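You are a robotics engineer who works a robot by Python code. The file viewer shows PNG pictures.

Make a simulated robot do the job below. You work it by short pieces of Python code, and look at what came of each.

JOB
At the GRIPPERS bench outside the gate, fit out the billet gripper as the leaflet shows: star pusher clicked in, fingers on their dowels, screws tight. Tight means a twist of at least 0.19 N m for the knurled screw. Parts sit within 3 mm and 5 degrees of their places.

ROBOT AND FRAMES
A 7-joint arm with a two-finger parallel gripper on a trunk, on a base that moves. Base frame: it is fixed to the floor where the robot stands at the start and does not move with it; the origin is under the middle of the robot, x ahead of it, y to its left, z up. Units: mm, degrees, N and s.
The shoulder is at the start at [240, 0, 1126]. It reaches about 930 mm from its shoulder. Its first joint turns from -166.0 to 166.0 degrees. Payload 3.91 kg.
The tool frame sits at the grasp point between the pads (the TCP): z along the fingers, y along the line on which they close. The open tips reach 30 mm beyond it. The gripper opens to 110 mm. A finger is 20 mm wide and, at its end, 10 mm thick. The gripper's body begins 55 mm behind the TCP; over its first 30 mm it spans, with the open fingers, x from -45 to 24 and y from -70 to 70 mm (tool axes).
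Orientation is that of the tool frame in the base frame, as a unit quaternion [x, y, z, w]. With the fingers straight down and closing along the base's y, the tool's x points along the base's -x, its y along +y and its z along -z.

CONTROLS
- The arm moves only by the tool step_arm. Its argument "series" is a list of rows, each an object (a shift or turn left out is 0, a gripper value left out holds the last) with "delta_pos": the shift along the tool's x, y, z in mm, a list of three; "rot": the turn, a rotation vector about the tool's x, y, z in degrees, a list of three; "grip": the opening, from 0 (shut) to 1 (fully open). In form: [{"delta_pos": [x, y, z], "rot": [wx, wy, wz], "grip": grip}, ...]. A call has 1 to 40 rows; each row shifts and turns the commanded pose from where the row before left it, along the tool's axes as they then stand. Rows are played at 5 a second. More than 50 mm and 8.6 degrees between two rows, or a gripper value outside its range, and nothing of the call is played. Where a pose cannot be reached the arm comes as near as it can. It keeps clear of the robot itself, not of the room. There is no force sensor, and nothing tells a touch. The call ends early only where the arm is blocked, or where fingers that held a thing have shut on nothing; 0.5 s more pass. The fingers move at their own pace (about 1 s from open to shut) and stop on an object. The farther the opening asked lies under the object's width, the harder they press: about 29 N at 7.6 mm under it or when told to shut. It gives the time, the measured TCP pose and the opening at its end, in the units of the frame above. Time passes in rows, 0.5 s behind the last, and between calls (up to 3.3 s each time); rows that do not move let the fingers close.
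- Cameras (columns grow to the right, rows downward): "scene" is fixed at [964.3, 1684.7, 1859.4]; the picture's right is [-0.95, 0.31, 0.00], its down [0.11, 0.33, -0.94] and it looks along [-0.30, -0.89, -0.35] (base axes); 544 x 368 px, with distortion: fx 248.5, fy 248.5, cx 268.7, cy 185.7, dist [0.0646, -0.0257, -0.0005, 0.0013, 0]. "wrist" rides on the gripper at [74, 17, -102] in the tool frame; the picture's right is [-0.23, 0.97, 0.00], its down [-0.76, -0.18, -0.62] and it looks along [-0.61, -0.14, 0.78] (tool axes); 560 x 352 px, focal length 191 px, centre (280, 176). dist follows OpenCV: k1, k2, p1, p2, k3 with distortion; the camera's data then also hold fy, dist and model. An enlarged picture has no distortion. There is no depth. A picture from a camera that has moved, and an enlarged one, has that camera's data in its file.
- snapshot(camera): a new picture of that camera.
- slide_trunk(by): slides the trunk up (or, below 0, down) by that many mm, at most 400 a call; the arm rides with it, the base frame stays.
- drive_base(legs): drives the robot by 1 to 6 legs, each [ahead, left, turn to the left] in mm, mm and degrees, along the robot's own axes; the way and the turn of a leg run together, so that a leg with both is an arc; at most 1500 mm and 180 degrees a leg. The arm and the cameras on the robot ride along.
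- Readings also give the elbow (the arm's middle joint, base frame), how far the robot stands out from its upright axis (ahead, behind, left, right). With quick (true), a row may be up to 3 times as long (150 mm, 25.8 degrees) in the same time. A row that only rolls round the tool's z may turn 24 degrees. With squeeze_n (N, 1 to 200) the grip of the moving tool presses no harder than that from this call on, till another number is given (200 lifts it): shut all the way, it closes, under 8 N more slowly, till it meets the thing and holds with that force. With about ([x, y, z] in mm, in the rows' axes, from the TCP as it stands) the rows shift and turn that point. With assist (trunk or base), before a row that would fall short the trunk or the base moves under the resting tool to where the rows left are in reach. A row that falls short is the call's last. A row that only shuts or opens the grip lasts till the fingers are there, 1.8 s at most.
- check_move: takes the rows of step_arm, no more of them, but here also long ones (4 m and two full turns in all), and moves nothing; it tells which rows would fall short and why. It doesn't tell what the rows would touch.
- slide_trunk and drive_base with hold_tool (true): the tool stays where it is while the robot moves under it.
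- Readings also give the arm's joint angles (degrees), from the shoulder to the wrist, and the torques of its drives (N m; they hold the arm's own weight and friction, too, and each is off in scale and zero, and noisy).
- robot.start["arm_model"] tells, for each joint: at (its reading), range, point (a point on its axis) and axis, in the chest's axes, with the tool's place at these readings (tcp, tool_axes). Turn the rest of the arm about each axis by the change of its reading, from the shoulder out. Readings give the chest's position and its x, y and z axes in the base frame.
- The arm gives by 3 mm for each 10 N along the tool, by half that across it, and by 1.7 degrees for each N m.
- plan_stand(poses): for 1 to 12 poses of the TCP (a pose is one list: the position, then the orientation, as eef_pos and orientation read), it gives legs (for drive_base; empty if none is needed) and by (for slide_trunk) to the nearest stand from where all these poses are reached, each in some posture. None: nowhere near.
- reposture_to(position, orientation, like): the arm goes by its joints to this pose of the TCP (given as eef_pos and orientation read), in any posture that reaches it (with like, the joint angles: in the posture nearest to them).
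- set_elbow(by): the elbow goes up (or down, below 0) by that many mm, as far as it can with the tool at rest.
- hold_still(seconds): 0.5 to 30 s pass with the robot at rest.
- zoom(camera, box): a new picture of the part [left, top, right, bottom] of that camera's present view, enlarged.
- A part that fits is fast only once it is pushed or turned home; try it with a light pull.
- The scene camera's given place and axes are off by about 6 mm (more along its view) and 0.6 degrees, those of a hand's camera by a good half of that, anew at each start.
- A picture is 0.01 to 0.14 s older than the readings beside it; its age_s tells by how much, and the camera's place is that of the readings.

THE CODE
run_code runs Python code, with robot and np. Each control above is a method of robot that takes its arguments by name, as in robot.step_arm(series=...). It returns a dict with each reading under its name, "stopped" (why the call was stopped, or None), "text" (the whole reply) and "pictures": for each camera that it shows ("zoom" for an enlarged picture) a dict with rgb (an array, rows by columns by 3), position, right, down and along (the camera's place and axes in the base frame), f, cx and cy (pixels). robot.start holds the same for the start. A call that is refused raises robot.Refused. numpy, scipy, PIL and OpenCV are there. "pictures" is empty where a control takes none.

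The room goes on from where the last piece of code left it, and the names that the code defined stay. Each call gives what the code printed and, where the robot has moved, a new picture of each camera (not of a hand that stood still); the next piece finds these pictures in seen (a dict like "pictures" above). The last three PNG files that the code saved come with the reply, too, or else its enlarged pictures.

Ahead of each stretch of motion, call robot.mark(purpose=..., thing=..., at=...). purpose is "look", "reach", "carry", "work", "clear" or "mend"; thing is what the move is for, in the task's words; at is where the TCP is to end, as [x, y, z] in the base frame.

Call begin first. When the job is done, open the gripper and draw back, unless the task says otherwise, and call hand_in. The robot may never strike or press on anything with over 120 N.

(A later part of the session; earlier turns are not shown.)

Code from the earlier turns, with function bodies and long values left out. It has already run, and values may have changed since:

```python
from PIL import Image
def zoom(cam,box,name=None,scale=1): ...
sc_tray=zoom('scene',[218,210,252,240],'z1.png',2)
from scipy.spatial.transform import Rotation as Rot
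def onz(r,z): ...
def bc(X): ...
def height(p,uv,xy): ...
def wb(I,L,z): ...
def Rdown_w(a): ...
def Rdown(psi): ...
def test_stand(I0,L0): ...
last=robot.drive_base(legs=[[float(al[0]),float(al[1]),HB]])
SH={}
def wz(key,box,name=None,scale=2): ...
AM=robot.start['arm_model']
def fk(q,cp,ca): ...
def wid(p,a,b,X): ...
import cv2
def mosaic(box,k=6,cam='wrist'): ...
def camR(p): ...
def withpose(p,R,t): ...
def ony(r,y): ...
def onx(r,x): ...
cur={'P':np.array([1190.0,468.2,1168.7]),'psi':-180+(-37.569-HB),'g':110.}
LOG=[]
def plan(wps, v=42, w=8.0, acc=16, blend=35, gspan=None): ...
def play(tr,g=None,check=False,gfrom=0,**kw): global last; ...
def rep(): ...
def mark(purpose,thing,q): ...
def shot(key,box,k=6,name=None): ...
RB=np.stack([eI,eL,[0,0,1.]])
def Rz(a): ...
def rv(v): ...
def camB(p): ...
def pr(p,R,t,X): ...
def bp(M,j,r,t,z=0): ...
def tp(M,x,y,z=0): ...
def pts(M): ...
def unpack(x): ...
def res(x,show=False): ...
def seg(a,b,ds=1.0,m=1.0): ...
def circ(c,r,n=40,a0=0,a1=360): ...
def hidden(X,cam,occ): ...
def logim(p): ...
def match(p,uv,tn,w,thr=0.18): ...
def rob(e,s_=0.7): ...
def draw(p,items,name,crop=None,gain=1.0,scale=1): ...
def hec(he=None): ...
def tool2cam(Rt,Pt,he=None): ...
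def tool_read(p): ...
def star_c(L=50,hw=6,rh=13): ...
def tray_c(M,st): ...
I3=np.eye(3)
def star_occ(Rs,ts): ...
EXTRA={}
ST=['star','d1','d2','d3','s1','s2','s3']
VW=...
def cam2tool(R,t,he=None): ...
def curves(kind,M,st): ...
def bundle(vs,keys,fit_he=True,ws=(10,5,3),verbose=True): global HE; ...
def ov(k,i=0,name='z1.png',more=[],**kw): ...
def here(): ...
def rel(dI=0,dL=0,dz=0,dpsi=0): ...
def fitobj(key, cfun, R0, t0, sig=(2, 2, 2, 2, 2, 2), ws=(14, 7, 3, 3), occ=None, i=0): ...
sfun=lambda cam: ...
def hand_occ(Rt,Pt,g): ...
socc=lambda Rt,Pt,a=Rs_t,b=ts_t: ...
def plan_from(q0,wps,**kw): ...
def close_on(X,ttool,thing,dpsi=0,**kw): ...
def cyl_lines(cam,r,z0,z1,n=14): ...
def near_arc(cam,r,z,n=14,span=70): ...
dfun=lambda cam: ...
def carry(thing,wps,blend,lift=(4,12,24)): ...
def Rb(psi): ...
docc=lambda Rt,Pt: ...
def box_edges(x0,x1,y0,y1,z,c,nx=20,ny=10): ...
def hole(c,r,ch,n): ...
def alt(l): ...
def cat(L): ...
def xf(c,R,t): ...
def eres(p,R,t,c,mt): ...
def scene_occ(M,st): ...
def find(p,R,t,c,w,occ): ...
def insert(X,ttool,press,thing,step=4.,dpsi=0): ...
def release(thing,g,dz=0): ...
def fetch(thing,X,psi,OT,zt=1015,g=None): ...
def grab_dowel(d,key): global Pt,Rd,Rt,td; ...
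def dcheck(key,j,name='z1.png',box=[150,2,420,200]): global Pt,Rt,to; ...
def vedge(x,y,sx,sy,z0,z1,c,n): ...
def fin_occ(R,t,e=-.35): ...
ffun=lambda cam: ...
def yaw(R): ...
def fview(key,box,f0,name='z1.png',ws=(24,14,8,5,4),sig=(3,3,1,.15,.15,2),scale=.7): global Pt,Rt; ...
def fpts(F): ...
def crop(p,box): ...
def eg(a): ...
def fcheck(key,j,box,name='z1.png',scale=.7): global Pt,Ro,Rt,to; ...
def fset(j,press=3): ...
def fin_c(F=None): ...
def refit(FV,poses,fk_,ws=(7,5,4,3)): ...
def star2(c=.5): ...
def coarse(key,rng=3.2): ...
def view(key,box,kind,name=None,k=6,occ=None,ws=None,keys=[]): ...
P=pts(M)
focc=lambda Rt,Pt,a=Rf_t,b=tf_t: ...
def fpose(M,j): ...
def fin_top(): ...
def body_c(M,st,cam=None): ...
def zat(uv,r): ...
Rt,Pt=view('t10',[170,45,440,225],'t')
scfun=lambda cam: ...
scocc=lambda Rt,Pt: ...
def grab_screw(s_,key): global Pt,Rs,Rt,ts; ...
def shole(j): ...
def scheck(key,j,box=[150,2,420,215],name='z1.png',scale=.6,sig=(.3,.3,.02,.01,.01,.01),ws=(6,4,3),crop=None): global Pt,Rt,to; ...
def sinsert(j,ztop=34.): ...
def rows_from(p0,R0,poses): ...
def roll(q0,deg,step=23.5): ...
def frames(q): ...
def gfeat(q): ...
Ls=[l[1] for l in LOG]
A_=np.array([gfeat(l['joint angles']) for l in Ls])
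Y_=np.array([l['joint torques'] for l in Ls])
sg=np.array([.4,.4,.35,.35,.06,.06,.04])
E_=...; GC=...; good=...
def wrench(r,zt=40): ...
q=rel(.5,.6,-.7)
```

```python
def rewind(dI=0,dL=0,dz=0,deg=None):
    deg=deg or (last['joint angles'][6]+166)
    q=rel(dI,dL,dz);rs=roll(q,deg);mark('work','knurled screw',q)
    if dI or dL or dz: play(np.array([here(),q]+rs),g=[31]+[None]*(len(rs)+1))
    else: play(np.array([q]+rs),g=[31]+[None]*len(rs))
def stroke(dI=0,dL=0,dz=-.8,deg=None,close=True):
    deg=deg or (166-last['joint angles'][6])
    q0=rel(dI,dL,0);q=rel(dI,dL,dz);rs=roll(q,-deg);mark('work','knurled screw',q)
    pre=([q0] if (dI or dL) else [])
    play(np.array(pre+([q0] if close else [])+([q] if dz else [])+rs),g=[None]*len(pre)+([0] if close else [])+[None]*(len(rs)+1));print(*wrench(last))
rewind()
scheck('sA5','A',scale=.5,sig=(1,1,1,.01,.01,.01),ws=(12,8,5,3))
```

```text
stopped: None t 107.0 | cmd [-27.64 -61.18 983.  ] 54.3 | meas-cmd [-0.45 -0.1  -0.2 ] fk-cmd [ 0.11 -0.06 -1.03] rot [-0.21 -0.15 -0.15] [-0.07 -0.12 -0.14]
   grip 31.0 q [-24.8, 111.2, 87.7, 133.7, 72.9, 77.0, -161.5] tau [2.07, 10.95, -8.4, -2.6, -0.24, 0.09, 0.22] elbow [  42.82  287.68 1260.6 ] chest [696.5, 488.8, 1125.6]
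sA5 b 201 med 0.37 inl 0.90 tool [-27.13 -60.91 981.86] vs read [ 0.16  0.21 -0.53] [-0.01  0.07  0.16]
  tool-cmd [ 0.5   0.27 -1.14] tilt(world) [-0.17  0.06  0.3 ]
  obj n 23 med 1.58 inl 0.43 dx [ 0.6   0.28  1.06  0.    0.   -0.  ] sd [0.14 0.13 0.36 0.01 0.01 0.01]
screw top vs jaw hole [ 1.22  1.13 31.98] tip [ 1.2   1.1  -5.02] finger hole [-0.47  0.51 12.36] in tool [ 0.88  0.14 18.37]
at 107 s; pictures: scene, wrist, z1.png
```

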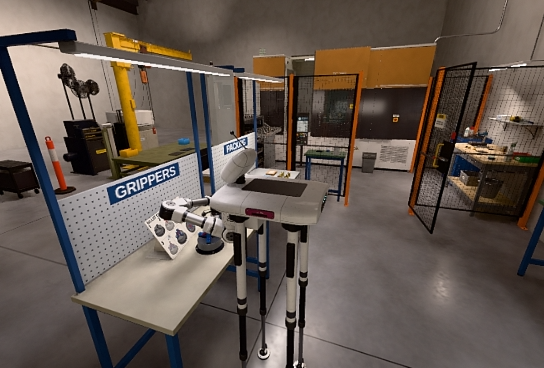

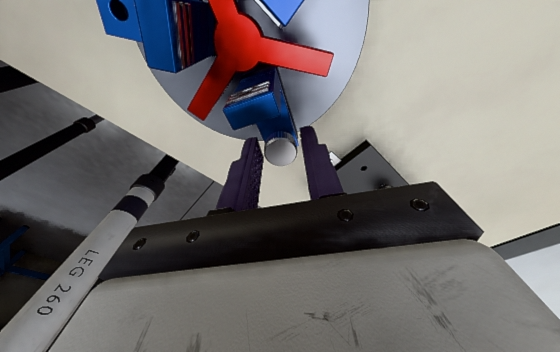

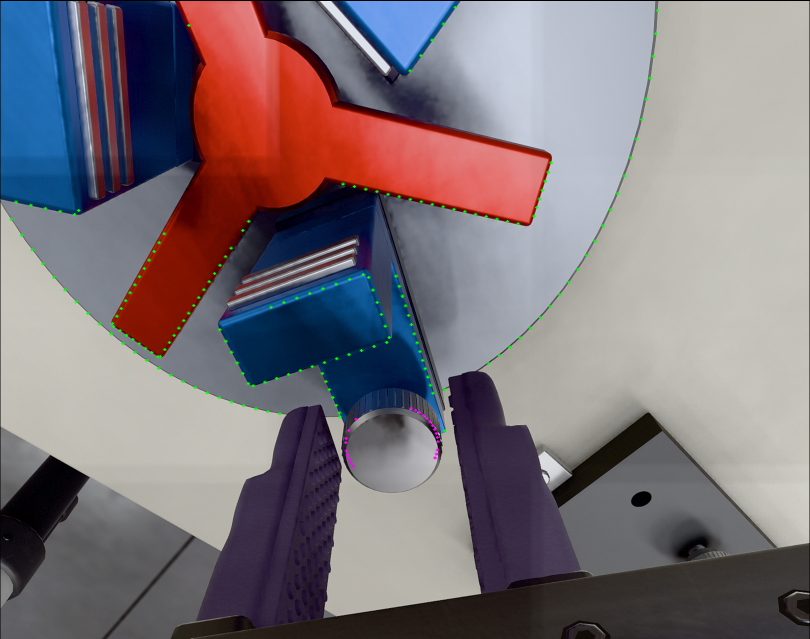

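```python
def sheight(key,j,z0):
    best=None
    Ro,to,X=fitobj(key,scfun,I3,P[j+'s']+[0,0,z0],sig=(.05,.05,2,.01,.01,.01),ws=(10,6,4,3));print('screw height',to-P[j+'s']);return to[2]-P[j+'s'][2],X
hs,_=sheight('sA5','A',33.3)
d=P['As']+[0,0,hs+18]-Pt;print(d)
def stroke(d=None,dz=-.8,deg=None):
    deg=deg or (166-last['joint angles'][6])
    q0=rel(*d) if d is not None else here();q=q0+[0,0,dz,0];rs=roll(q,-deg);mark('work','knurled screw',q)
    pre=([q0] if d is not None else [])
    play(np.array(pre+[q0]+([q] if dz else [])+rs),g=[None]*len(pre)+[0]+[None]*(len(rs)+1));print(*wrench(last))
stroke(np.r_[d[:2]*.7,0])
def sview(key,j,z0,box=[150,2,420,215],scale=.5):
    global Rt,Pt,hs
    Rt,Pt=view(key,box,'b',occ=scocc);hs,X=sheight(key,j,z0);ov(key,0,'z1.png',[X],gain=.7,scale=scale);print('hole-tool',P[j+'s']+[0,0,hs]-Pt)
sview('sA6','A',32)
```

```text
obj n 32 med 0.19 inl 0.91 dx [-0.   -0.01 -0.1  -0.    0.    0.  ] sd [0.04 0.04 0.07 0.01 0.01 0.01]
screw height [-0.   -0.01 33.2 ]
[-0.61 -0.55  0.84]
stopped: None t 111.3 | cmd [-28.06 -61.56 982.2 ] -273.2 | meas-cmd [ 0.59 -0.    0.2 ] fk-cmd [-0.12 -0.51  0.05] rot [ 0.05 -0.1  -0.39] [-0.03 -0.09 -0.4 ]
   grip 22.9 q [-22.1, 89.0, 78.8, 133.7, 83.0, 98.7, 161.1] tau [2.73, 10.85, -8.54, -0.23, -0.77, -0.2, 0.26] elbow [  70.58  284.57 1130.5 ] chest [695.3, 488.8, 1127.6]
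[ 2.69  0.04 -0.31] 0.045
sA6 b 212 med 0.38 inl 0.94 tool [-27.52 -61.09 980.7 ] vs read [ 0.22  0.64 -1.23] [ 0.06 -0.07 -0.13]
  tool-cmd [ 0.54  0.47 -1.5 ] tilt(world) [-0.02 -0.07  0.27]
  obj n 27 med 0.18 inl 0.85 dx [ 0.05 -0.01  0.23  0.   -0.   -0.  ] sd [0.03 0.05 0.08 0.01 0.01 0.01]
screw height [ 0.05 -0.01 32.23]
hole-tool [ -0.22  -0.37 -16.96]
at 111 s; pictures: scene, wrist, z1.png
```

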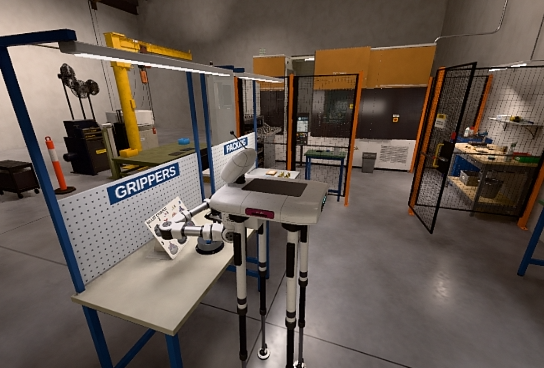

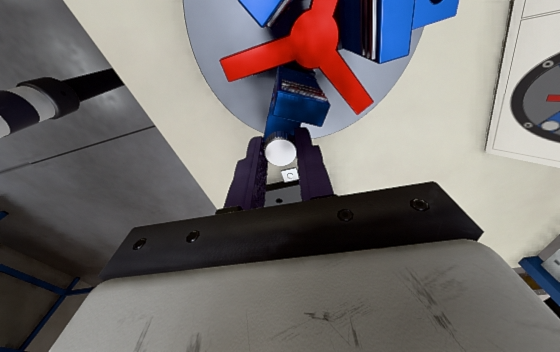

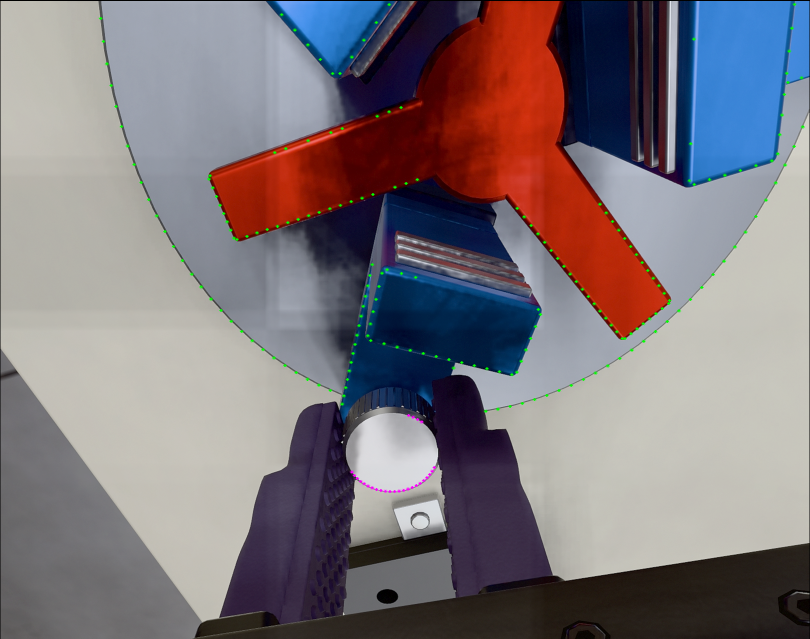

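```python
def cycle(psi_hi,deg,d=(0,0),dz=-1.1,dz0=0):
    h=here();q0=h+[d[0],d[1],dz0,0];mv=[q0] if np.abs(q0-h).max()>0 else []
    r1=roll(q0,psi_hi-h[3],24-1e-3);q1=r1[-1];q2=q1+[0,0,dz,0];r2=roll(q2,-deg,24-1e-3)
    tr=[h]+mv+r1+[q1]+([q2] if dz else [])+r2;g=[31]+[None]*(len(mv)+len(r1))+[0]+[None]*(len(r2)+1)
    mark('work','knurled screw',q2);play(np.array(tr),g=g);print(*wrench(last))
cycle(58,335,dz=-1.0)
sview('sA7','A',31)
```

```text
stopped: None t 119.6 | cmd [-28.06 -61.56 981.2 ] -277.0 | meas-cmd [ 0.72 -1.8  -1.6 ] fk-cmd [-0.41 -1.5   0.45] rot [-0.21 -0.09 -0.03] [-0.16 -0.09  0.04]
   grip 22.9 q [-21.9, 88.6, 78.8, 133.8, 83.4, 99.0, 165.1] tau [3.09, 11.18, -8.33, -0.75, -0.6, -0.23, 0.18] elbow [  70.85  279.34 1122.9 ] chest [695.3, 488.3, 1128.0]
[2.11 0.43 0.2 ] -0.035
sA7 b 205 med 0.50 inl 0.76 tool [-27.77 -61.38 979.66] vs read [ 0.2   1.25 -0.96] [-0.13  0.   -0.03]
  tool-cmd [ 0.29  0.18 -1.54] tilt(world) [-0.25 -0.18 -0.05]
  obj n 29 med 0.21 inl 0.83 dx [-0.09  0.04 -0.08  0.    0.    0.  ] sd [0.03 0.05 0.08 0.01 0.01 0.01]
screw height [-0.09  0.04 30.92]
hole-tool [  0.03  -0.08 -17.24]
at 120 s; pictures: scene, wrist, z1.png
```

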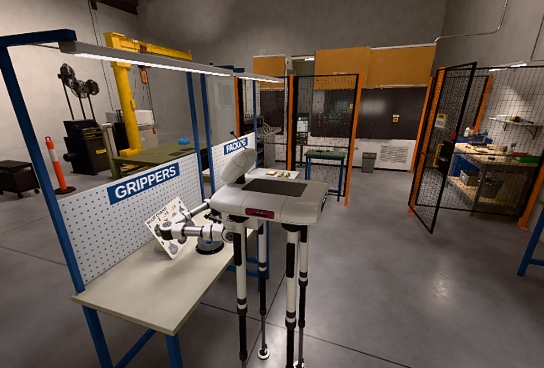

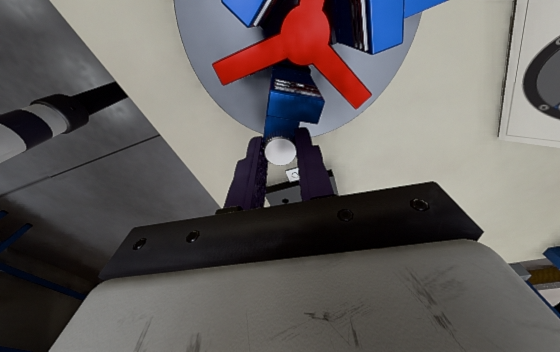

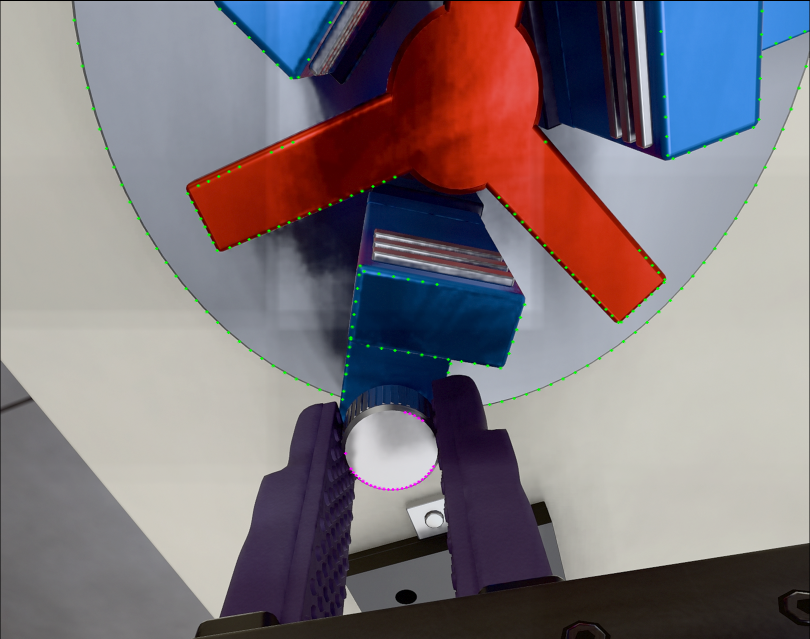

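```python
def tq(): return last['joint torques'][6]-0.215
cycle(58,215,dz=-.8)
def turn_on(step,lim=-277,thr=.3):
    while tq()<thr and cur['psi']>lim+1 and not last['stopped']:
        play(np.array(roll(here(),-min(step,cur['psi']-lim),24-1e-3)));print(*wrench(last))
turn_on(40)
sview('sA8','A',30)
```

```text
stopped: None t 126.6 | cmd [-28.06 -61.56 980.4 ] -157.0 | meas-cmd [ 1.48  0.31 -0.5 ] fk-cmd [ 1.41 -0.29  1.31] rot [-0.14 -0.21 -0.31] [ 0.01 -0.16 -0.48]
   grip 22.9 q [-22.6, 91.5, 80.0, 133.6, 82.1, 96.3, 45.3] tau [3.77, 9.5, -7.78, -1.0, -0.61, -0.99, 0.29] elbow [  69.5   282.22 1138.6 ] chest [695.4, 488.5, 1127.5]
[3.15 3.36 4.18] 0.075
stopped: None t 127.5 | cmd [-28.06 -61.56 980.4 ] -197.0 | meas-cmd [ 0.87 -1.18 -0.1 ] fk-cmd [ 1.19 -0.91 -2.01] rot [-0.06 -0.36 -0.13] [-0.06 -0.45 -0.21]
   grip 22.9 q [-22.4, 90.2, 79.8, 133.9, 83.2, 97.3, 85.2] tau [3.36, 11.25, -8.64, -0.15, -0.86, -0.45, 0.23] elbow [  70.72  282.28 1136.1 ] chest [695.3, 488.0, 1126.5]
[ 3.43  0.85 -0.88] 0.015
stopped: None t 128.3 | cmd [-28.06 -61.56 980.4 ] -237.0 | meas-cmd [ 0.92 -0.76 -1.4 ] fk-cmd [ 0.82 -1.11 -0.17] rot [-0.09 -0.24  0.04] [-0.18 -0.27 -0.07]
   grip 22.9 q [-22.6, 91.9, 80.1, 133.7, 82.1, 95.8, 125.6] tau [2.41, 11.61, -7.73, -0.37, -0.72, 0.34, 0.24] elbow [  70.59  281.79 1142.4 ] chest [695.3, 488.6, 1125.9]
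[ 1.7  -1.92  0.86] 0.025
stopped: None t 129.1 | cmd [-28.06 -61.56 980.4 ] -277.0 | meas-cmd [-0.87 -1.39 -1.1 ] fk-cmd [-0.36 -1.47 -0.6 ] rot [-0.15  0.06 -0.08] [-0.08  0.13 -0.14]
   grip 22.9 q [-22.0, 90.0, 79.4, 133.6, 82.7, 97.8, 165.1] tau [2.11, 11.59, -7.87, -0.39, -0.82, 0.39, 0.18] elbow [  69.62  282.06 1131.2 ] chest [695.3, 488.7, 1126.0]
[ 2.   -2.29  0.2 ] -0.035
sA8 b 203 med 0.64 inl 0.76 tool [-27.57 -61.7  979.35] vs read [ 0.81  1.01 -0.12] [-0.05  0.   -0.08]
  tool-cmd [ 0.49 -0.13 -1.05] tilt(world) [ 0.05 -0.13  0.03]
  obj n 28 med 0.17 inl 0.86 dx [ 0.03 -0.01 -0.21  0.   -0.   -0.  ] sd [0.03 0.05 0.08 0.01 0.01 0.01]
screw height [ 0.03 -0.01 29.79]
hole-tool [ -0.17   0.24 -18.06]
at 129 s; pictures: scene, wrist, z1.png
```

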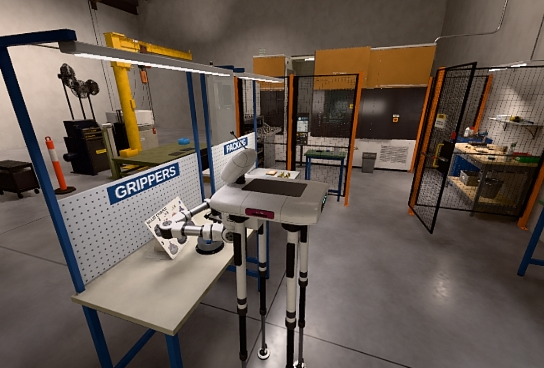

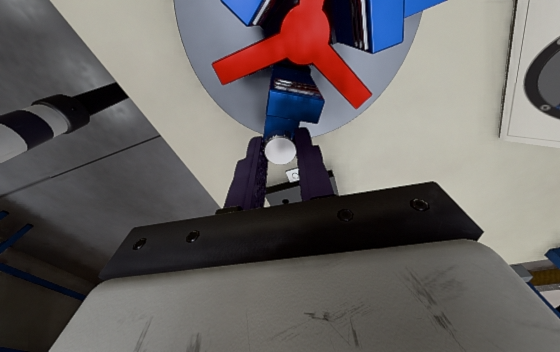

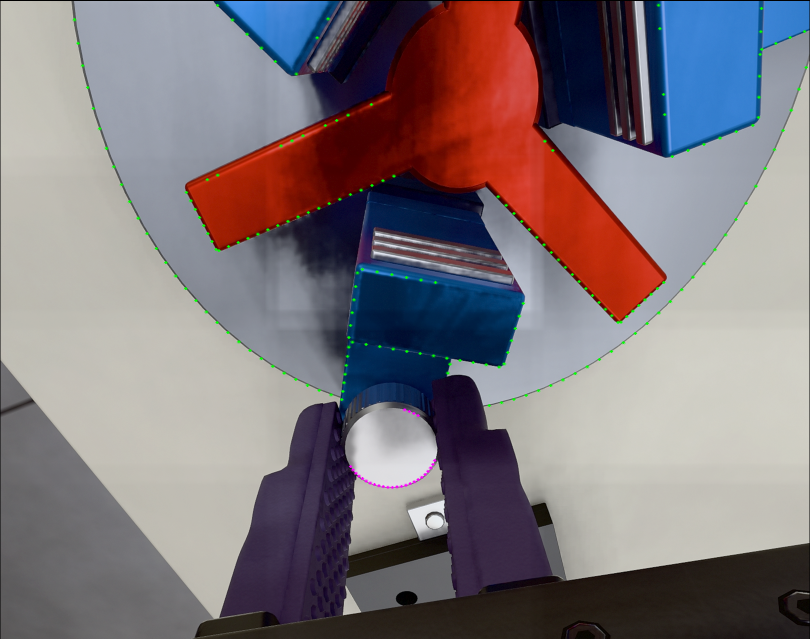

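```python
p=SH['b2t'];cam=VW['b2']['cam'];items=[]
for s_ in('s3','s2'):
    for r,z,col in((12,11,(255,255,0)),(7.5,16,(255,0,255)),(7.5,18,(0,255,0)),(4.3,24.2,(0,255,255))):
        items.append((pr(p,*cam,xf(near_arc(cam[1]-P[s_],r,-z,n=7),I3,P[s_])[0]),col))
draw(p,items,'z1.png',crop=(400,280,660,540),gain=.5,scale=4)
im=(255*(sc_tray['rgb'][125:270,135:275]/255.)**.5).astype(np.uint8);Image.fromarray(im).resize((980,1015),Image.BICUBIC).save('z2.png')
zoom('scene',[192,212,230,246],'z3.png',2);
```

```text
at 129 s; pictures: z1.png, z2.png, z3.png
```

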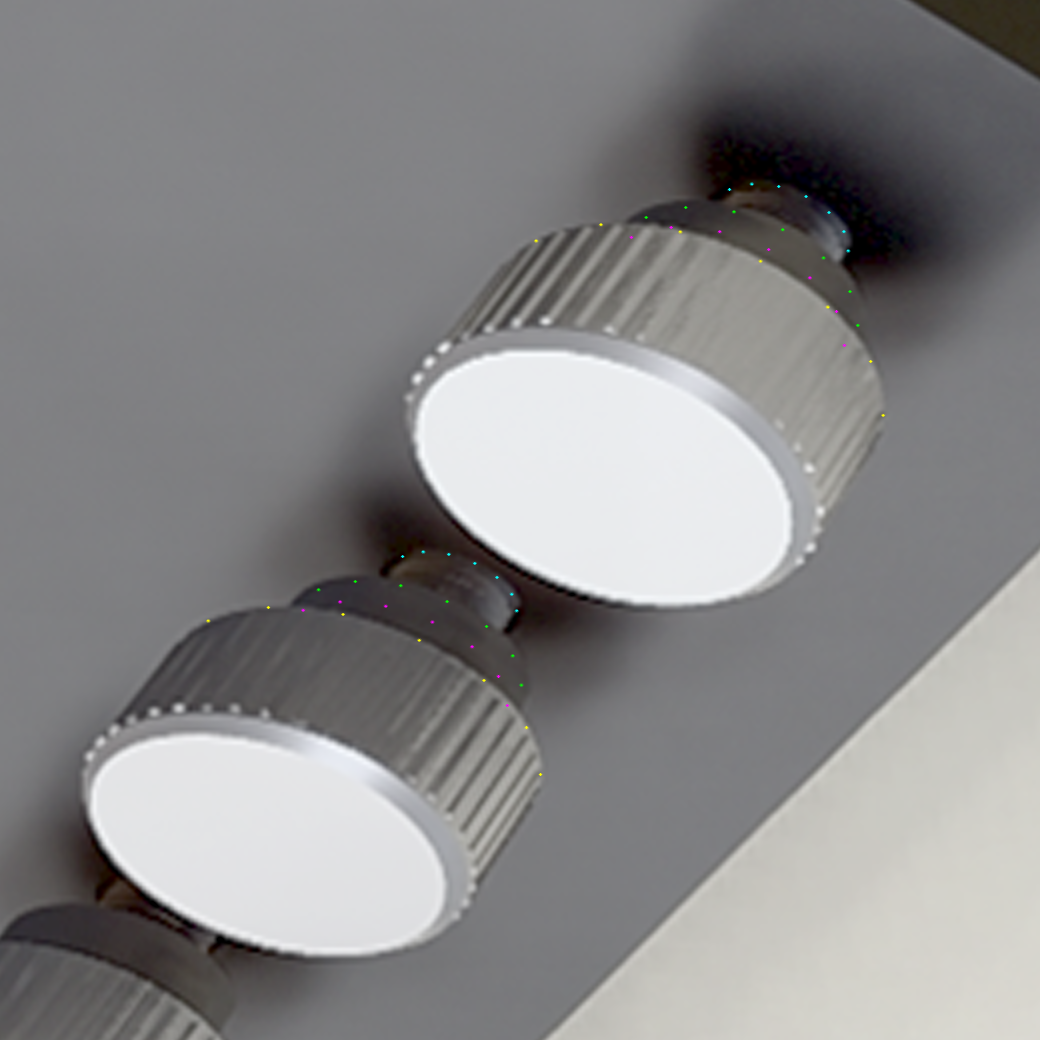

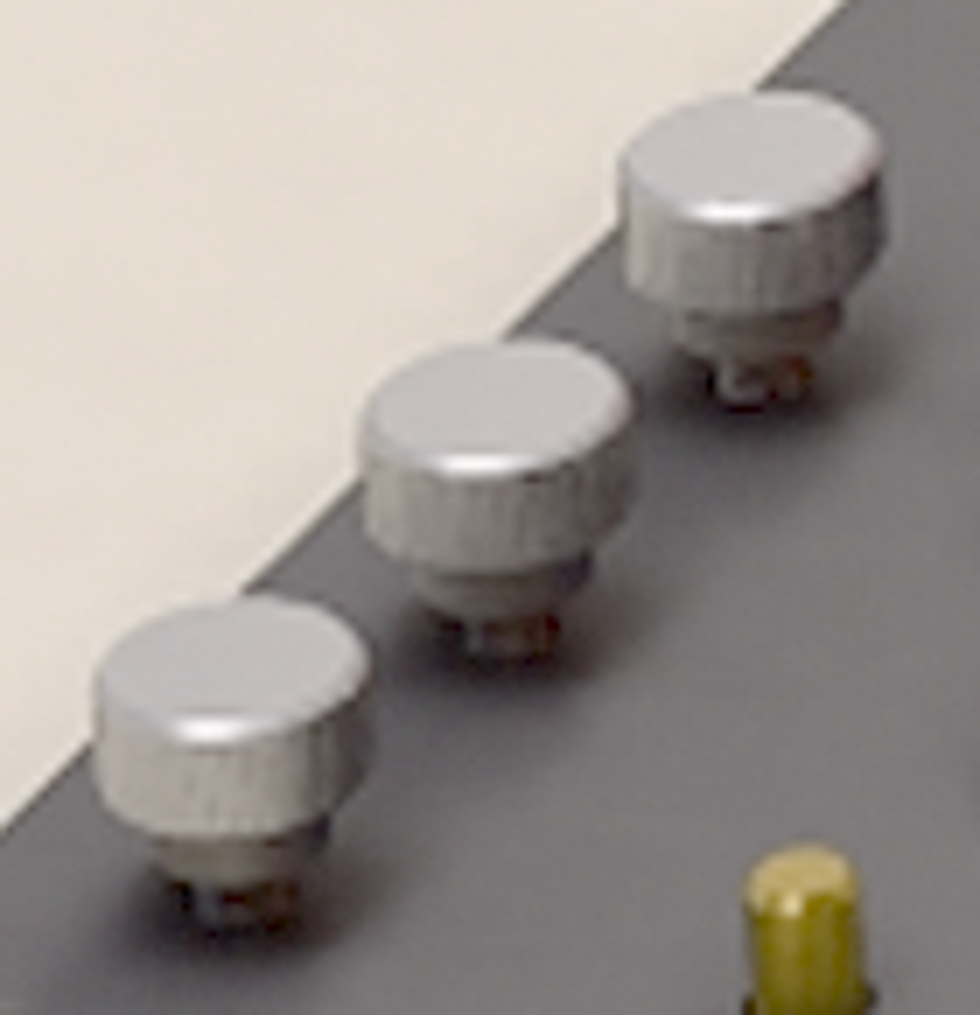

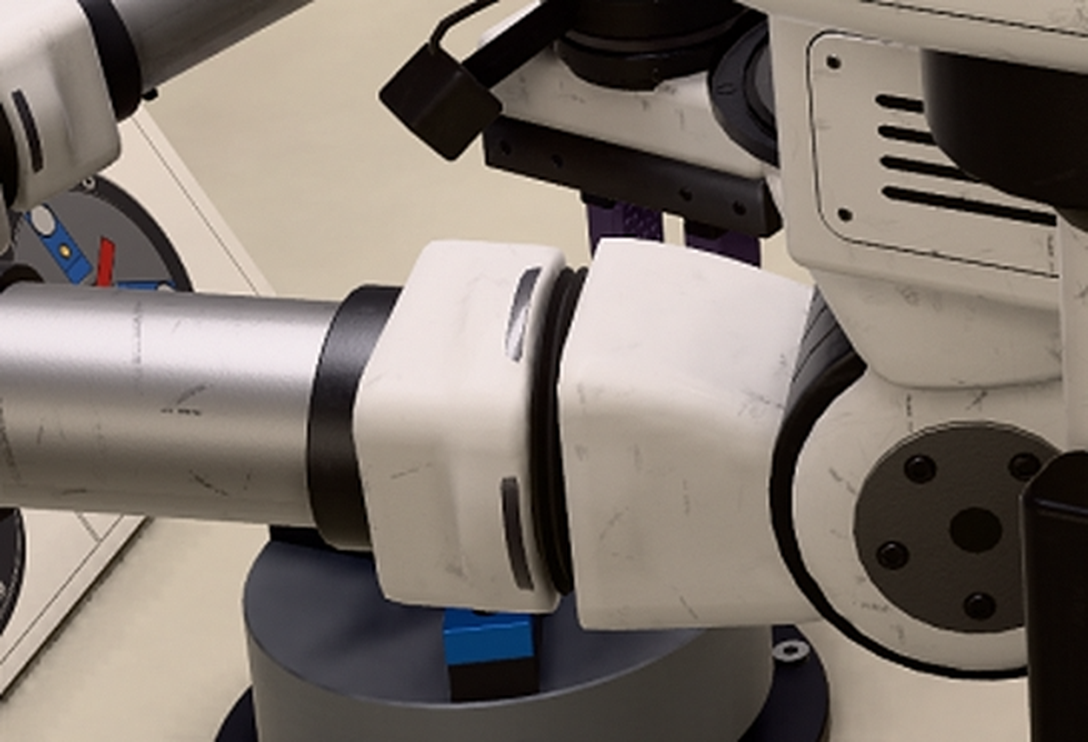

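```python
cycle(58,70,dz=0,d=(0,0))
turn_on(47.9)
sview('sA9','A',29.5)
```

```text
stopped: None t 134.6 | cmd [-28.06 -61.56 980.4 ] -12.0 | meas-cmd [-1.33  0.66 -0.6 ] fk-cmd [-1.28  1.5  -0.7 ] rot [ 0.11 -0.3   0.05] [ 0.19 -0.18  0.11]
   grip 22.9 q [-24.0, 103.5, 85.3, 133.8, 76.8, 84.2, -97.2] tau [2.21, 11.09, -10.62, -3.36, 0.38, -0.58, 0.26] elbow [  58.7   287.62 1216.  ] chest [696.3, 489.8, 1127.4]
[-1.28  3.16 -4.4 ] 0.045
stopped: None t 135.4 | cmd [-28.06 -61.56 980.4 ] -59.9 | meas-cmd [-0.6   1.36 -1.9 ] fk-cmd [-0.11 -0.04 -1.3 ] rot [ 0.24 -0.1  -0.26] [ 0.16 -0.07 -0.38]
   grip 23.0 q [-23.7, 99.4, 83.4, 133.8, 78.7, 88.4, -50.6] tau [3.72, 11.64, -9.54, -3.37, 0.26, -1.14, 0.39] elbow [  62.85  289.46 1187.4 ] chest [695.3, 488.3, 1125.5]
[-0.1   5.16 -1.1 ] 0.175
stopped: None t 136.5 | cmd [-28.06 -61.56 980.4 ] -107.8 | meas-cmd [ 0.6  -1.64 -0.6 ] fk-cmd [-0.07 -2.25 -0.8 ] rot [ 0.08  0.14 -0.39] [ 0.19  0.25 -0.35]
   grip 23.0 q [-23.2, 95.5, 81.7, 133.8, 80.5, 91.9, -3.4] tau [1.1, 10.85, -8.37, -0.21, -0.47, 0.49, 0.36] elbow [  67.54  285.38 1163.7 ] chest [695.0, 487.8, 1125.7]
[ 0.58 -2.19  0.19] 0.145
stopped: None t 137.4 | cmd [-28.06 -61.56 980.4 ] -155.7 | meas-cmd [-0.22  0.38 -0.9 ] fk-cmd [-1.05  0.21  0.26] rot [-0.13 -0.1  -0.63] [-0.08  0.1  -0.55]
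   grip 23.0 q [-22.6, 92.0, 80.3, 133.6, 81.7, 95.6, 43.9] tau [3.02, 11.28, -8.45, -2.13, 0.13, -0.2, 0.49] elbow [  68.67  284.74 1145.7 ] chest [695.1, 490.0, 1126.9]
[-0.91  1.51  1.26] 0.275
stopped: None t 138.6 | cmd [-28.06 -61.56 980.4 ] -203.6 | meas-cmd [-0.25  0.74 -0.8 ] fk-cmd [-1.12  0.79  0.14] rot [-0.1   0.06 -0.16] [-0.19  0.   -0.14]
   grip 22.7 q [-22.2, 89.9, 79.4, 133.7, 82.7, 97.9, 91.8] tau [1.87, 10.97, -8.94, -1.64, 0.2, -0.52, 0.31] elbow [  69.32  281.95 1130.3 ] chest [695.1, 490.1, 1126.9]
[-0.65  2.68  0.76] 0.095
stopped: None t 139.6 | cmd [-28.06 -61.56 980.4 ] -251.5 | meas-cmd [ 0.02  0.57 -0.8 ] fk-cmd [ 0.24 -0.36  0.55] rot [-0.16  0.03 -0.6 ] [-0.22  0.03 -0.52]
   grip 22.7 q [-22.2, 90.5, 79.5, 133.7, 82.5, 97.4, 139.3] tau [3.13, 10.49, -8.79, -1.06, -0.53, -0.56, 0.41] elbow [  69.67  280.2  1137.3 ] chest [695.9, 488.8, 1126.5]
[2.17 1.83 0.13] 0.195
stopped: None t 140.6 | cmd [-28.06 -61.56 980.4 ] -277.0 | meas-cmd [ 0.66 -1.72 -0.1 ] fk-cmd [-0.03 -0.95  0.37] rot [ 0.    0.   -0.08] [ 0.04  0.01 -0.07]
   grip 22.7 q [-22.0, 89.2, 79.0, 133.6, 82.9, 98.5, 165.2] tau [1.84, 10.98, -8.43, -1.23, -0.19, -0.04, 0.39] elbow [  70.38  280.11 1128.  ] chest [695.6, 488.7, 1126.6]
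[0.07 0.33 0.88] 0.175
sA9 b 197 med 0.42 inl 0.80 tool [-27.68 -61.56 979.37] vs read [ 0.18  1.06 -0.89] [-0.08 -0.02 -0.13]
  tool-cmd [ 0.38  0.   -1.03] tilt(world) [-0.08  0.02 -0.07]
  obj n 29 med 0.25 inl 0.83 dx [-0.1   0.04 -0.15  0.    0.    0.  ] sd [0.03 0.05 0.08 0.01 0.01 0.01]
screw height [-0.1   0.04 29.35]
hole-tool [ -0.06   0.1  -18.52]
at 141 s; pictures: scene, wrist, z1.png
```

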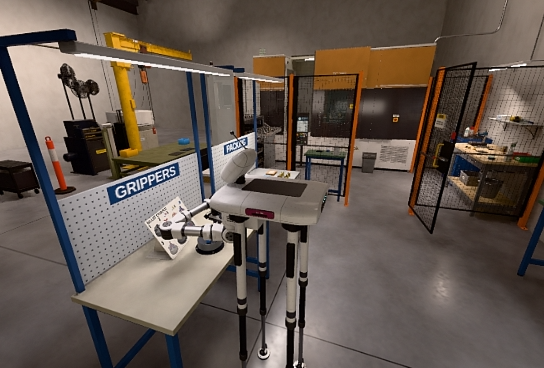

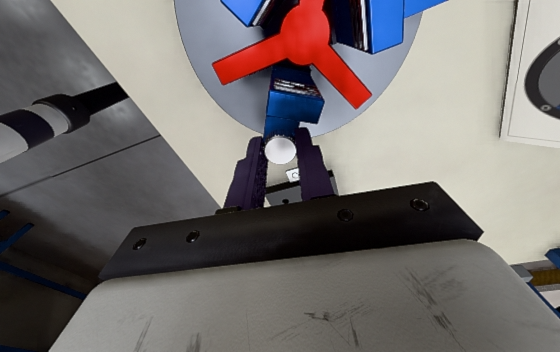

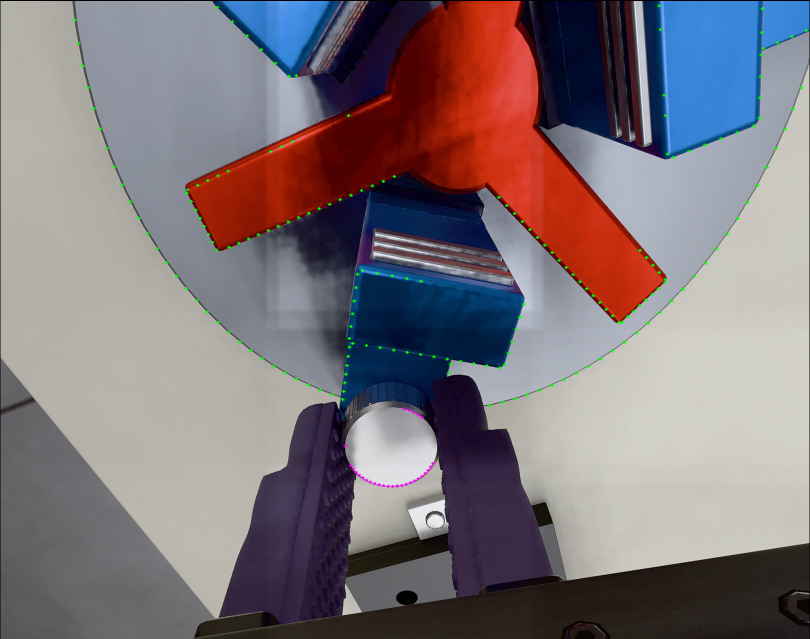

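```python
h=here();mark('work','knurled screw',h)
play(np.array([h]+[h-[0,0,0,a] for a in(1.5,3,4,4.6,5)]),g=[0]+[None]*5,squeeze_n=200);print(*wrench(last))
for i in range(3):
    r=robot.snapshot(camera='wrist');print({k:v for k,v in r.items() if k not in('pictures','text')})
```

```text
stopped: None t 141.9 | cmd [-28.06 -61.56 980.4 ] -282.0 | meas-cmd [ 0.58 -1.78 -0.1 ] fk-cmd [-0.18 -1.26  0.43] rot [ 0.    0.   -0.76] [ 0.02 -0.01 -0.49]
   grip 22.8 q [-21.9, 89.0, 78.9, 133.6, 83.0, 98.7, 169.7] tau [2.0, 11.3, -8.27, -1.24, -0.16, 0.19, 0.42] elbow [  71.45  277.27 1125.3 ] chest [695.6, 488.7, 1126.6]
[-0.39 -0.46  0.87] 0.205
{'stopped': None, 'taken': ''}
{'stopped': None, 'taken': ''}
{'stopped': None, 'taken': ''}
at 142 s; pictures: scene, wrist
```

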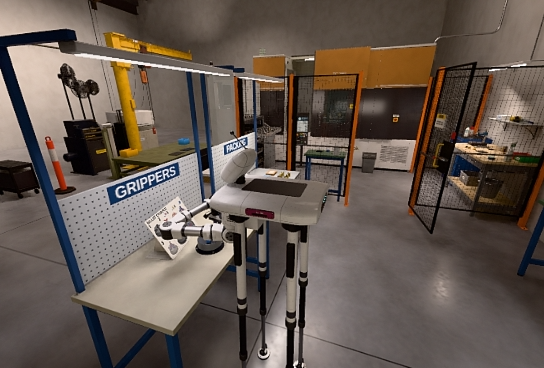

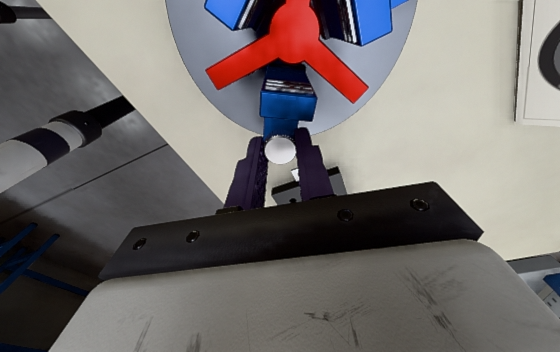

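```python
sview('sA10','A',29.4)
def knurl(key,j,hs,a0=None):
    v=VW[key];p=v['ims'][0][0];R,t=v['cam'];c=P[j+'s']+[0,0,hs]
    if a0 is None: a0=np.degrees(np.arctan2(*(t-c)[1::-1]))
    a=np.radians(a0+np.linspace(-60,60,1200));z=np.linspace(0,-11,120)
    X=c+np.stack(np.broadcast_arrays(12.1*np.cos(a)[None],12.1*np.sin(a)[None],z[:,None]),-1);uv=pr(p,R,t,X)-.5
    im=cv2.remap(p['rgb'],uv[...,0].astype(np.float32),uv[...,1].astype(np.float32),cv2.INTER_CUBIC)
    return (255*(im/255.)**.45).astype(np.uint8)
Image.fromarray(np.vstack([knurl(k,'A',h_,68) for k,h_ in(('sA8',29.79),('sA9',29.35),('sA10',hs))])).save('z2.png')
for i in range(3):
    last=robot.hold_still(seconds=0.5);print(last['clock'],last['joint torques'],last['joint angles'][6],last['grip_width'])
print(last['text'])
```

```text
sA10 b 208 med 0.47 inl 0.78 tool [-27.78 -61.6  979.36] vs read [ 0.17  1.21 -0.96] [-0.1   0.04 -0.04]
  tool-cmd [ 0.28 -0.03 -1.04] tilt(world) [-0.11  0.04  0.54]
  obj n 31 med 0.36 inl 0.84 dx [-0.14  0.07 -0.04  0.    0.    0.  ] sd [0.03 0.05 0.08 0.01 0.01 0.01]
screw height [-0.14  0.07 29.36]
hole-tool [  0.04   0.14 -18.49]
142.4 [1.8, 11.95, -8.42, -1.3, 0.06, 0.05, 0.28] 169.9 22.9
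142.9 [1.87, 11.18, -8.53, -1.42, -0.28, 0.14, 0.31] 169.9 22.9
143.4 [1.73, 11.13, -8.57, -1.45, -0.38, 0.13, 0.37] 170.0 22.9
clock: 143.4
eef_pos: [823.4, 87.0, 980.3]
orientation: [0.939, 0.345, 0.0, 0.001]
grip_width: 22.9
joint angles: [-21.9, 89.0, 78.9, 133.6, 83.0, 98.7, 170.0]
joint torques: [1.73, 11.13, -8.57, -1.45, -0.38, 0.13, 0.37]
elbow: [1110.7, 294.9, 1125.3]
trunk travel left (down, up): [-641.0, 41.0]
robot x, y, heading: [585.3, 573.7, -37.6]
stands out: [650.0, 340.0, 340.0, 340.0]
chest position: [695.7, 488.7, 1126.6]
chest axes: [[0.7926, -0.6098, 0.0], [0.6098, 0.7926, 0.0], [0.0, 0.0, 1.0]]
at 143 s; pictures: scene, wrist, z1.png, z2.png
```

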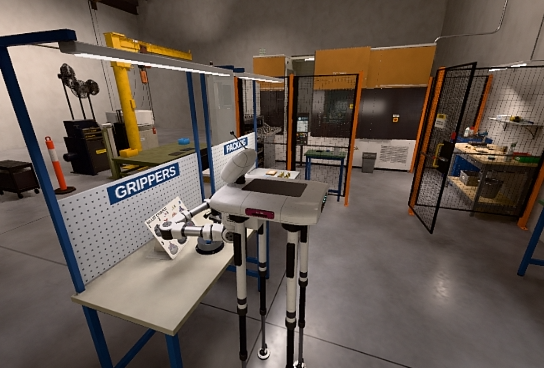

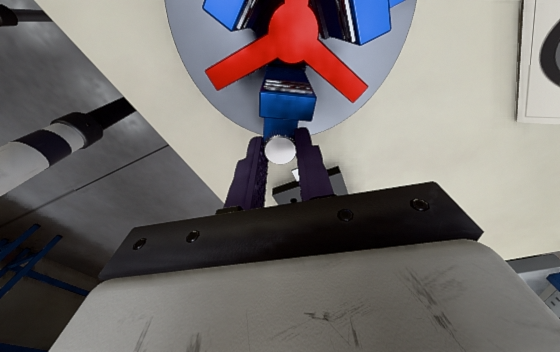

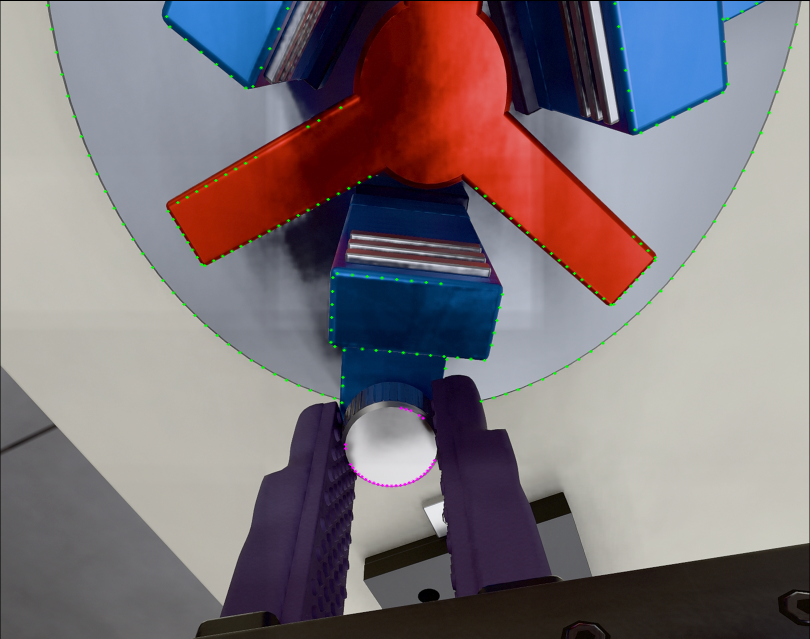

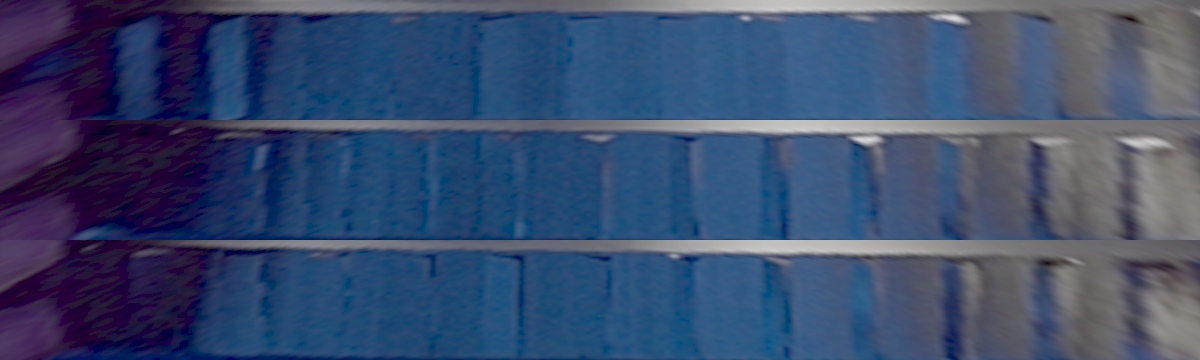

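```python
cycle(28,36,dz=0)
sview('sA11','A',29.4,box=[150,20,420,225])
```

```text
stopped: None t 148.5 | cmd [-28.06 -61.56 980.4 ] -8.0 | meas-cmd [-0.73  0.87 -0.5 ] fk-cmd [-0.26 -0.05  0.28] rot [-0.04 -0.11 -0.36] [-0.03 -0.06 -0.41]
   grip 22.4 q [-24.1, 103.4, 85.0, 133.7, 76.8, 84.3, -101.6] tau [2.71, 10.84, -9.27, -2.53, 0.45, -0.58, 0.54] elbow [  57.63  292.74 1214.8 ] chest [695.8, 489.0, 1126.8]
[-1.39  3.18  0.13] 0.325
sA11 b 186 med 0.56 inl 0.81 tool [-27.89 -61.59 979.86] vs read [ 0.79 -0.5  -0.15] [-0.    0.04  0.02]
  tool-cmd [ 0.17 -0.02 -0.55] tilt(world) [-0.01  0.13  0.41]
  obj n 26 med 0.26 inl 0.88 dx [-0.   -0.01  0.6  -0.    0.    0.  ] sd [0.05 0.03 0.08 0.01 0.01 0.01]
screw height [-0.   -0.01 30.  ]
hole-tool [  0.15   0.13 -18.35]
at 148 s; pictures: scene, wrist, z1.png
```

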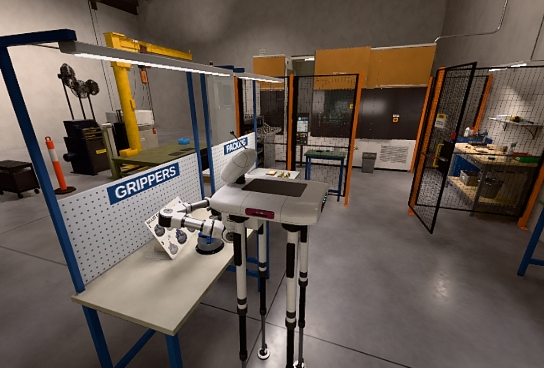

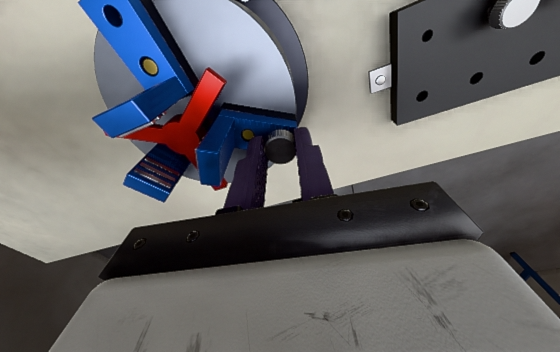

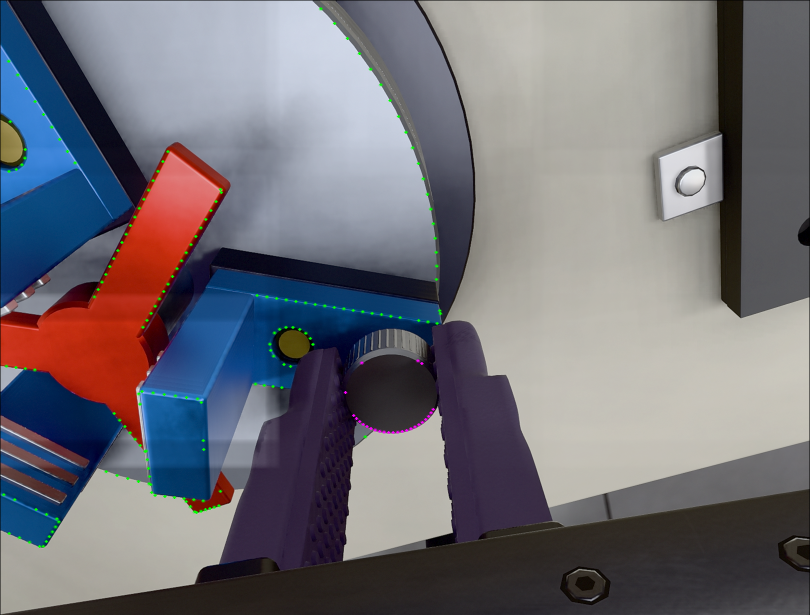

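```python
ST.append('SA');EXTRA['SA']=[('cyl',I3,P['As'],13,(12,31))]
release('knurled screw',31)
D=P['s2']+[0,0,19]-np.array([.5,-.7,-.6]);psi=28;q=(*D,psi);h=here()
tr=plan([(h[0],h[1],1018,h[3]),(D[0]-3,D[1]+70,1003,18),(D[0],D[1],D[2]+48,psi),q],blend=[18,50,26]);print(tr)
mark('reach','knurled screw',q);play(tr,g=38,gfrom=3)
Rt,Pt=view('t12',[150,45,440,225],'t')
print('screw in tool',Rt.T@(P['s2']-Pt))
ov('t12',0,'z1.png',gain=.7,scale=.5)
```

```text
stopped: None t 149.2 | cmd [-28.06 -61.56 980.4 ] -8.0 | meas-cmd [-0.31 -1.46 -1.6 ] fk-cmd [-0.13 -1.15  0.37] rot [-0.15 -0.06 -0.36] [-0.04 -0.06 -0.29]
   grip 30.6 q [-24.0, 103.4, 85.0, 133.6, 76.8, 84.3, -101.5] tau [1.76, 11.55, -8.22, -1.95, -0.2, 0.09, 0.23] elbow [  58.79  287.18 1215.5 ] chest [695.6, 488.7, 1126.8]
[[ -28.06  -61.56  989.1    -8.  ]
 [ -27.89  -63.85 1011.96   -7.52]
 [ -25.3   -97.22 1013.73   -0.59]
 [ -22.59 -132.13 1009.55    6.66]
 [ -19.9  -167.54 1004.46   13.9 ]
 [ -17.75 -203.03  991.12   20.16]
 [ -16.27 -235.48  971.32   24.96]
 [ -15.39 -256.01  941.34   27.89]
 [ -15.36 -256.76  918.18   28.  ]
 [ -15.36 -256.76  909.48   28.  ]]
stopped: None t 151.6 | cmd [ -15.36 -256.76  909.48] 28.0 | meas-cmd [-0.11 -1.9  -1.18] fk-cmd [-1.09 -2.06 -1.96] rot [-0.2   0.36 -0.03] [-0.17  0.22 -0.02]
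   grip 37.8 q [9.6, 101.0, 101.1, 102.5, 81.7, 77.0, -137.8] tau [1.74, 15.48, -9.66, -1.55, -0.09, -0.04, 0.22] elbow [  67.78   83.05 1189.4 ] chest [694.8, 489.1, 1126.7]
t12 t 151 med 0.11 inl 0.98 tool [ -14.09 -258.21  908.07] vs read [1.78 0.44 0.28] [-0.04 -0.    0.02]
  tool-cmd [ 1.27 -1.44 -1.41] tilt(world) [-0.1  -0.32  0.04]
screw in tool [-0.41 -1.09 18.19]
at 152 s; pictures: scene, wrist, z1.png
```

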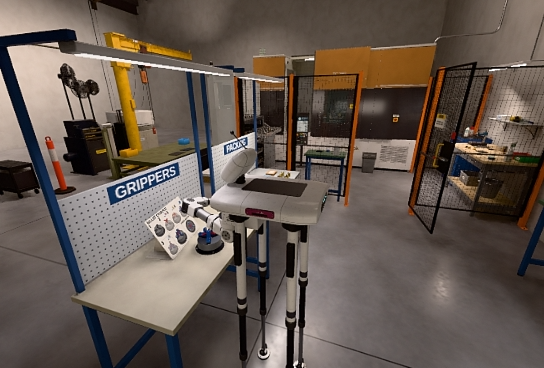

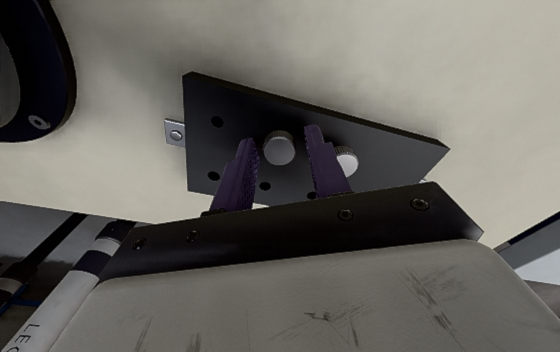

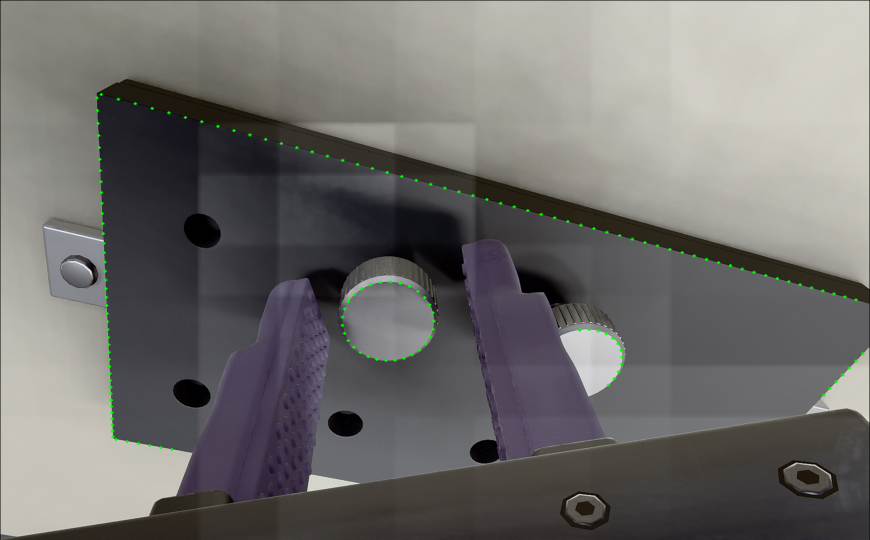

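```python
def grab_screw(s_,key):
    global Rt,Pt,ts,Rs
    close_on(P[s_],[0,-.1,19],'knurled screw');ST.remove(s_)
    assert 21<last['grip_width']<25
    Rt,Pt=view(key,[150,45,440,225],'t',occ=scocc)
    Ro,to,X=fitobj(key,scfun,I3,P[s_],sig=(.3,.3,.02,.01,.01,.01),ws=(6,4,3));ts=Rt.T@(to-Pt);Rs=Rt.T@I3;print('ts',ts,'hole',Rt.T@(P[s_]-[0,0,30]-Pt))
grab_screw('s2','t13')
psi=76
T=P['Bs']+[0,0,12+42]-Rb(psi)@ts-np.array([0.3,-.5,-.7])
carry('knurled screw',[rel(dz=70),(72,-95,1020,64),(T[0],T[1],1026,psi),(*T,psi)],[40,40,16])
scheck('sB1','B')
```

```text
stopped: None t 152.5 | cmd [ -16.19 -256.08  910.29] 28.0 | meas-cmd [ 0.29 -1.39  0.11] fk-cmd [-0.65 -1.11 -1.81] rot [-0.21  0.25 -0.03] [-0.09  0.24  0.06]
   grip 22.8 q [9.4, 101.1, 101.0, 102.8, 81.6, 77.1, -137.8] tau [1.67, 15.36, -9.77, -2.16, -0.24, 0.05, 0.23] elbow [  71.6    87.42 1190.7 ] chest [694.9, 489.1, 1126.7]
t13 t 137 med 0.10 inl 0.99 tool [ -14.42 -257.15  909.22] vs read [1.89 0.02 0.13] [-0.06 -0.03  0.05]
  tool-cmd [ 1.77 -1.07 -1.07] tilt(world) [-0.09 -0.31  0.02]
  obj n 27 med 0.21 inl 0.81 dx [0.01 0.15 0.   0.   0.   0.  ] sd [0.03 0.04 0.02 0.01 0.01 0.01]
ts [-0.53 -0.14 19.34] hole [-0.73 -0.12 49.34]
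stopped: None t 155.6 | cmd [  73.95   -1.11 1005.54] 76.0 | meas-cmd [-1.41 -1.22 -0.14] fk-cmd [-2.15 -0.89 -0.73] rot [ 0.14  0.29 -0.33] [ 0.19  0.15 -0.21]
   grip 22.8 q [-36.8, 108.5, 85.7, 124.0, 72.1, 83.4, -162.7] tau [1.46, 12.24, -9.08, -2.92, -0.1, -0.04, 0.21] elbow [  19.31  354.66 1244.5 ] chest [695.1, 489.1, 1125.0]
sB1 b 318 med 0.35 inl 0.96 tool [  73.06   -0.77 1004.85] vs read [1.04 1.03 0.04] [ 0.04 -0.03 -0.03]
  tool-cmd [-0.89  0.34 -0.69] tilt(world) [0.29 0.13 0.24]
  obj n 26 med 0.09 inl 0.88 dx [-0.03 -0.01  0.   -0.    0.    0.  ] sd [0.03 0.03 0.02 0.01 0.01 0.01]
screw top vs jaw hole [-1.26  0.93 54.01] tip [-1.52  1.01 17.01] finger hole [ 0.71  0.49 12.36] in tool [-0.55 -0.16 19.34]
at 156 s; pictures: scene, wrist, z1.png
```

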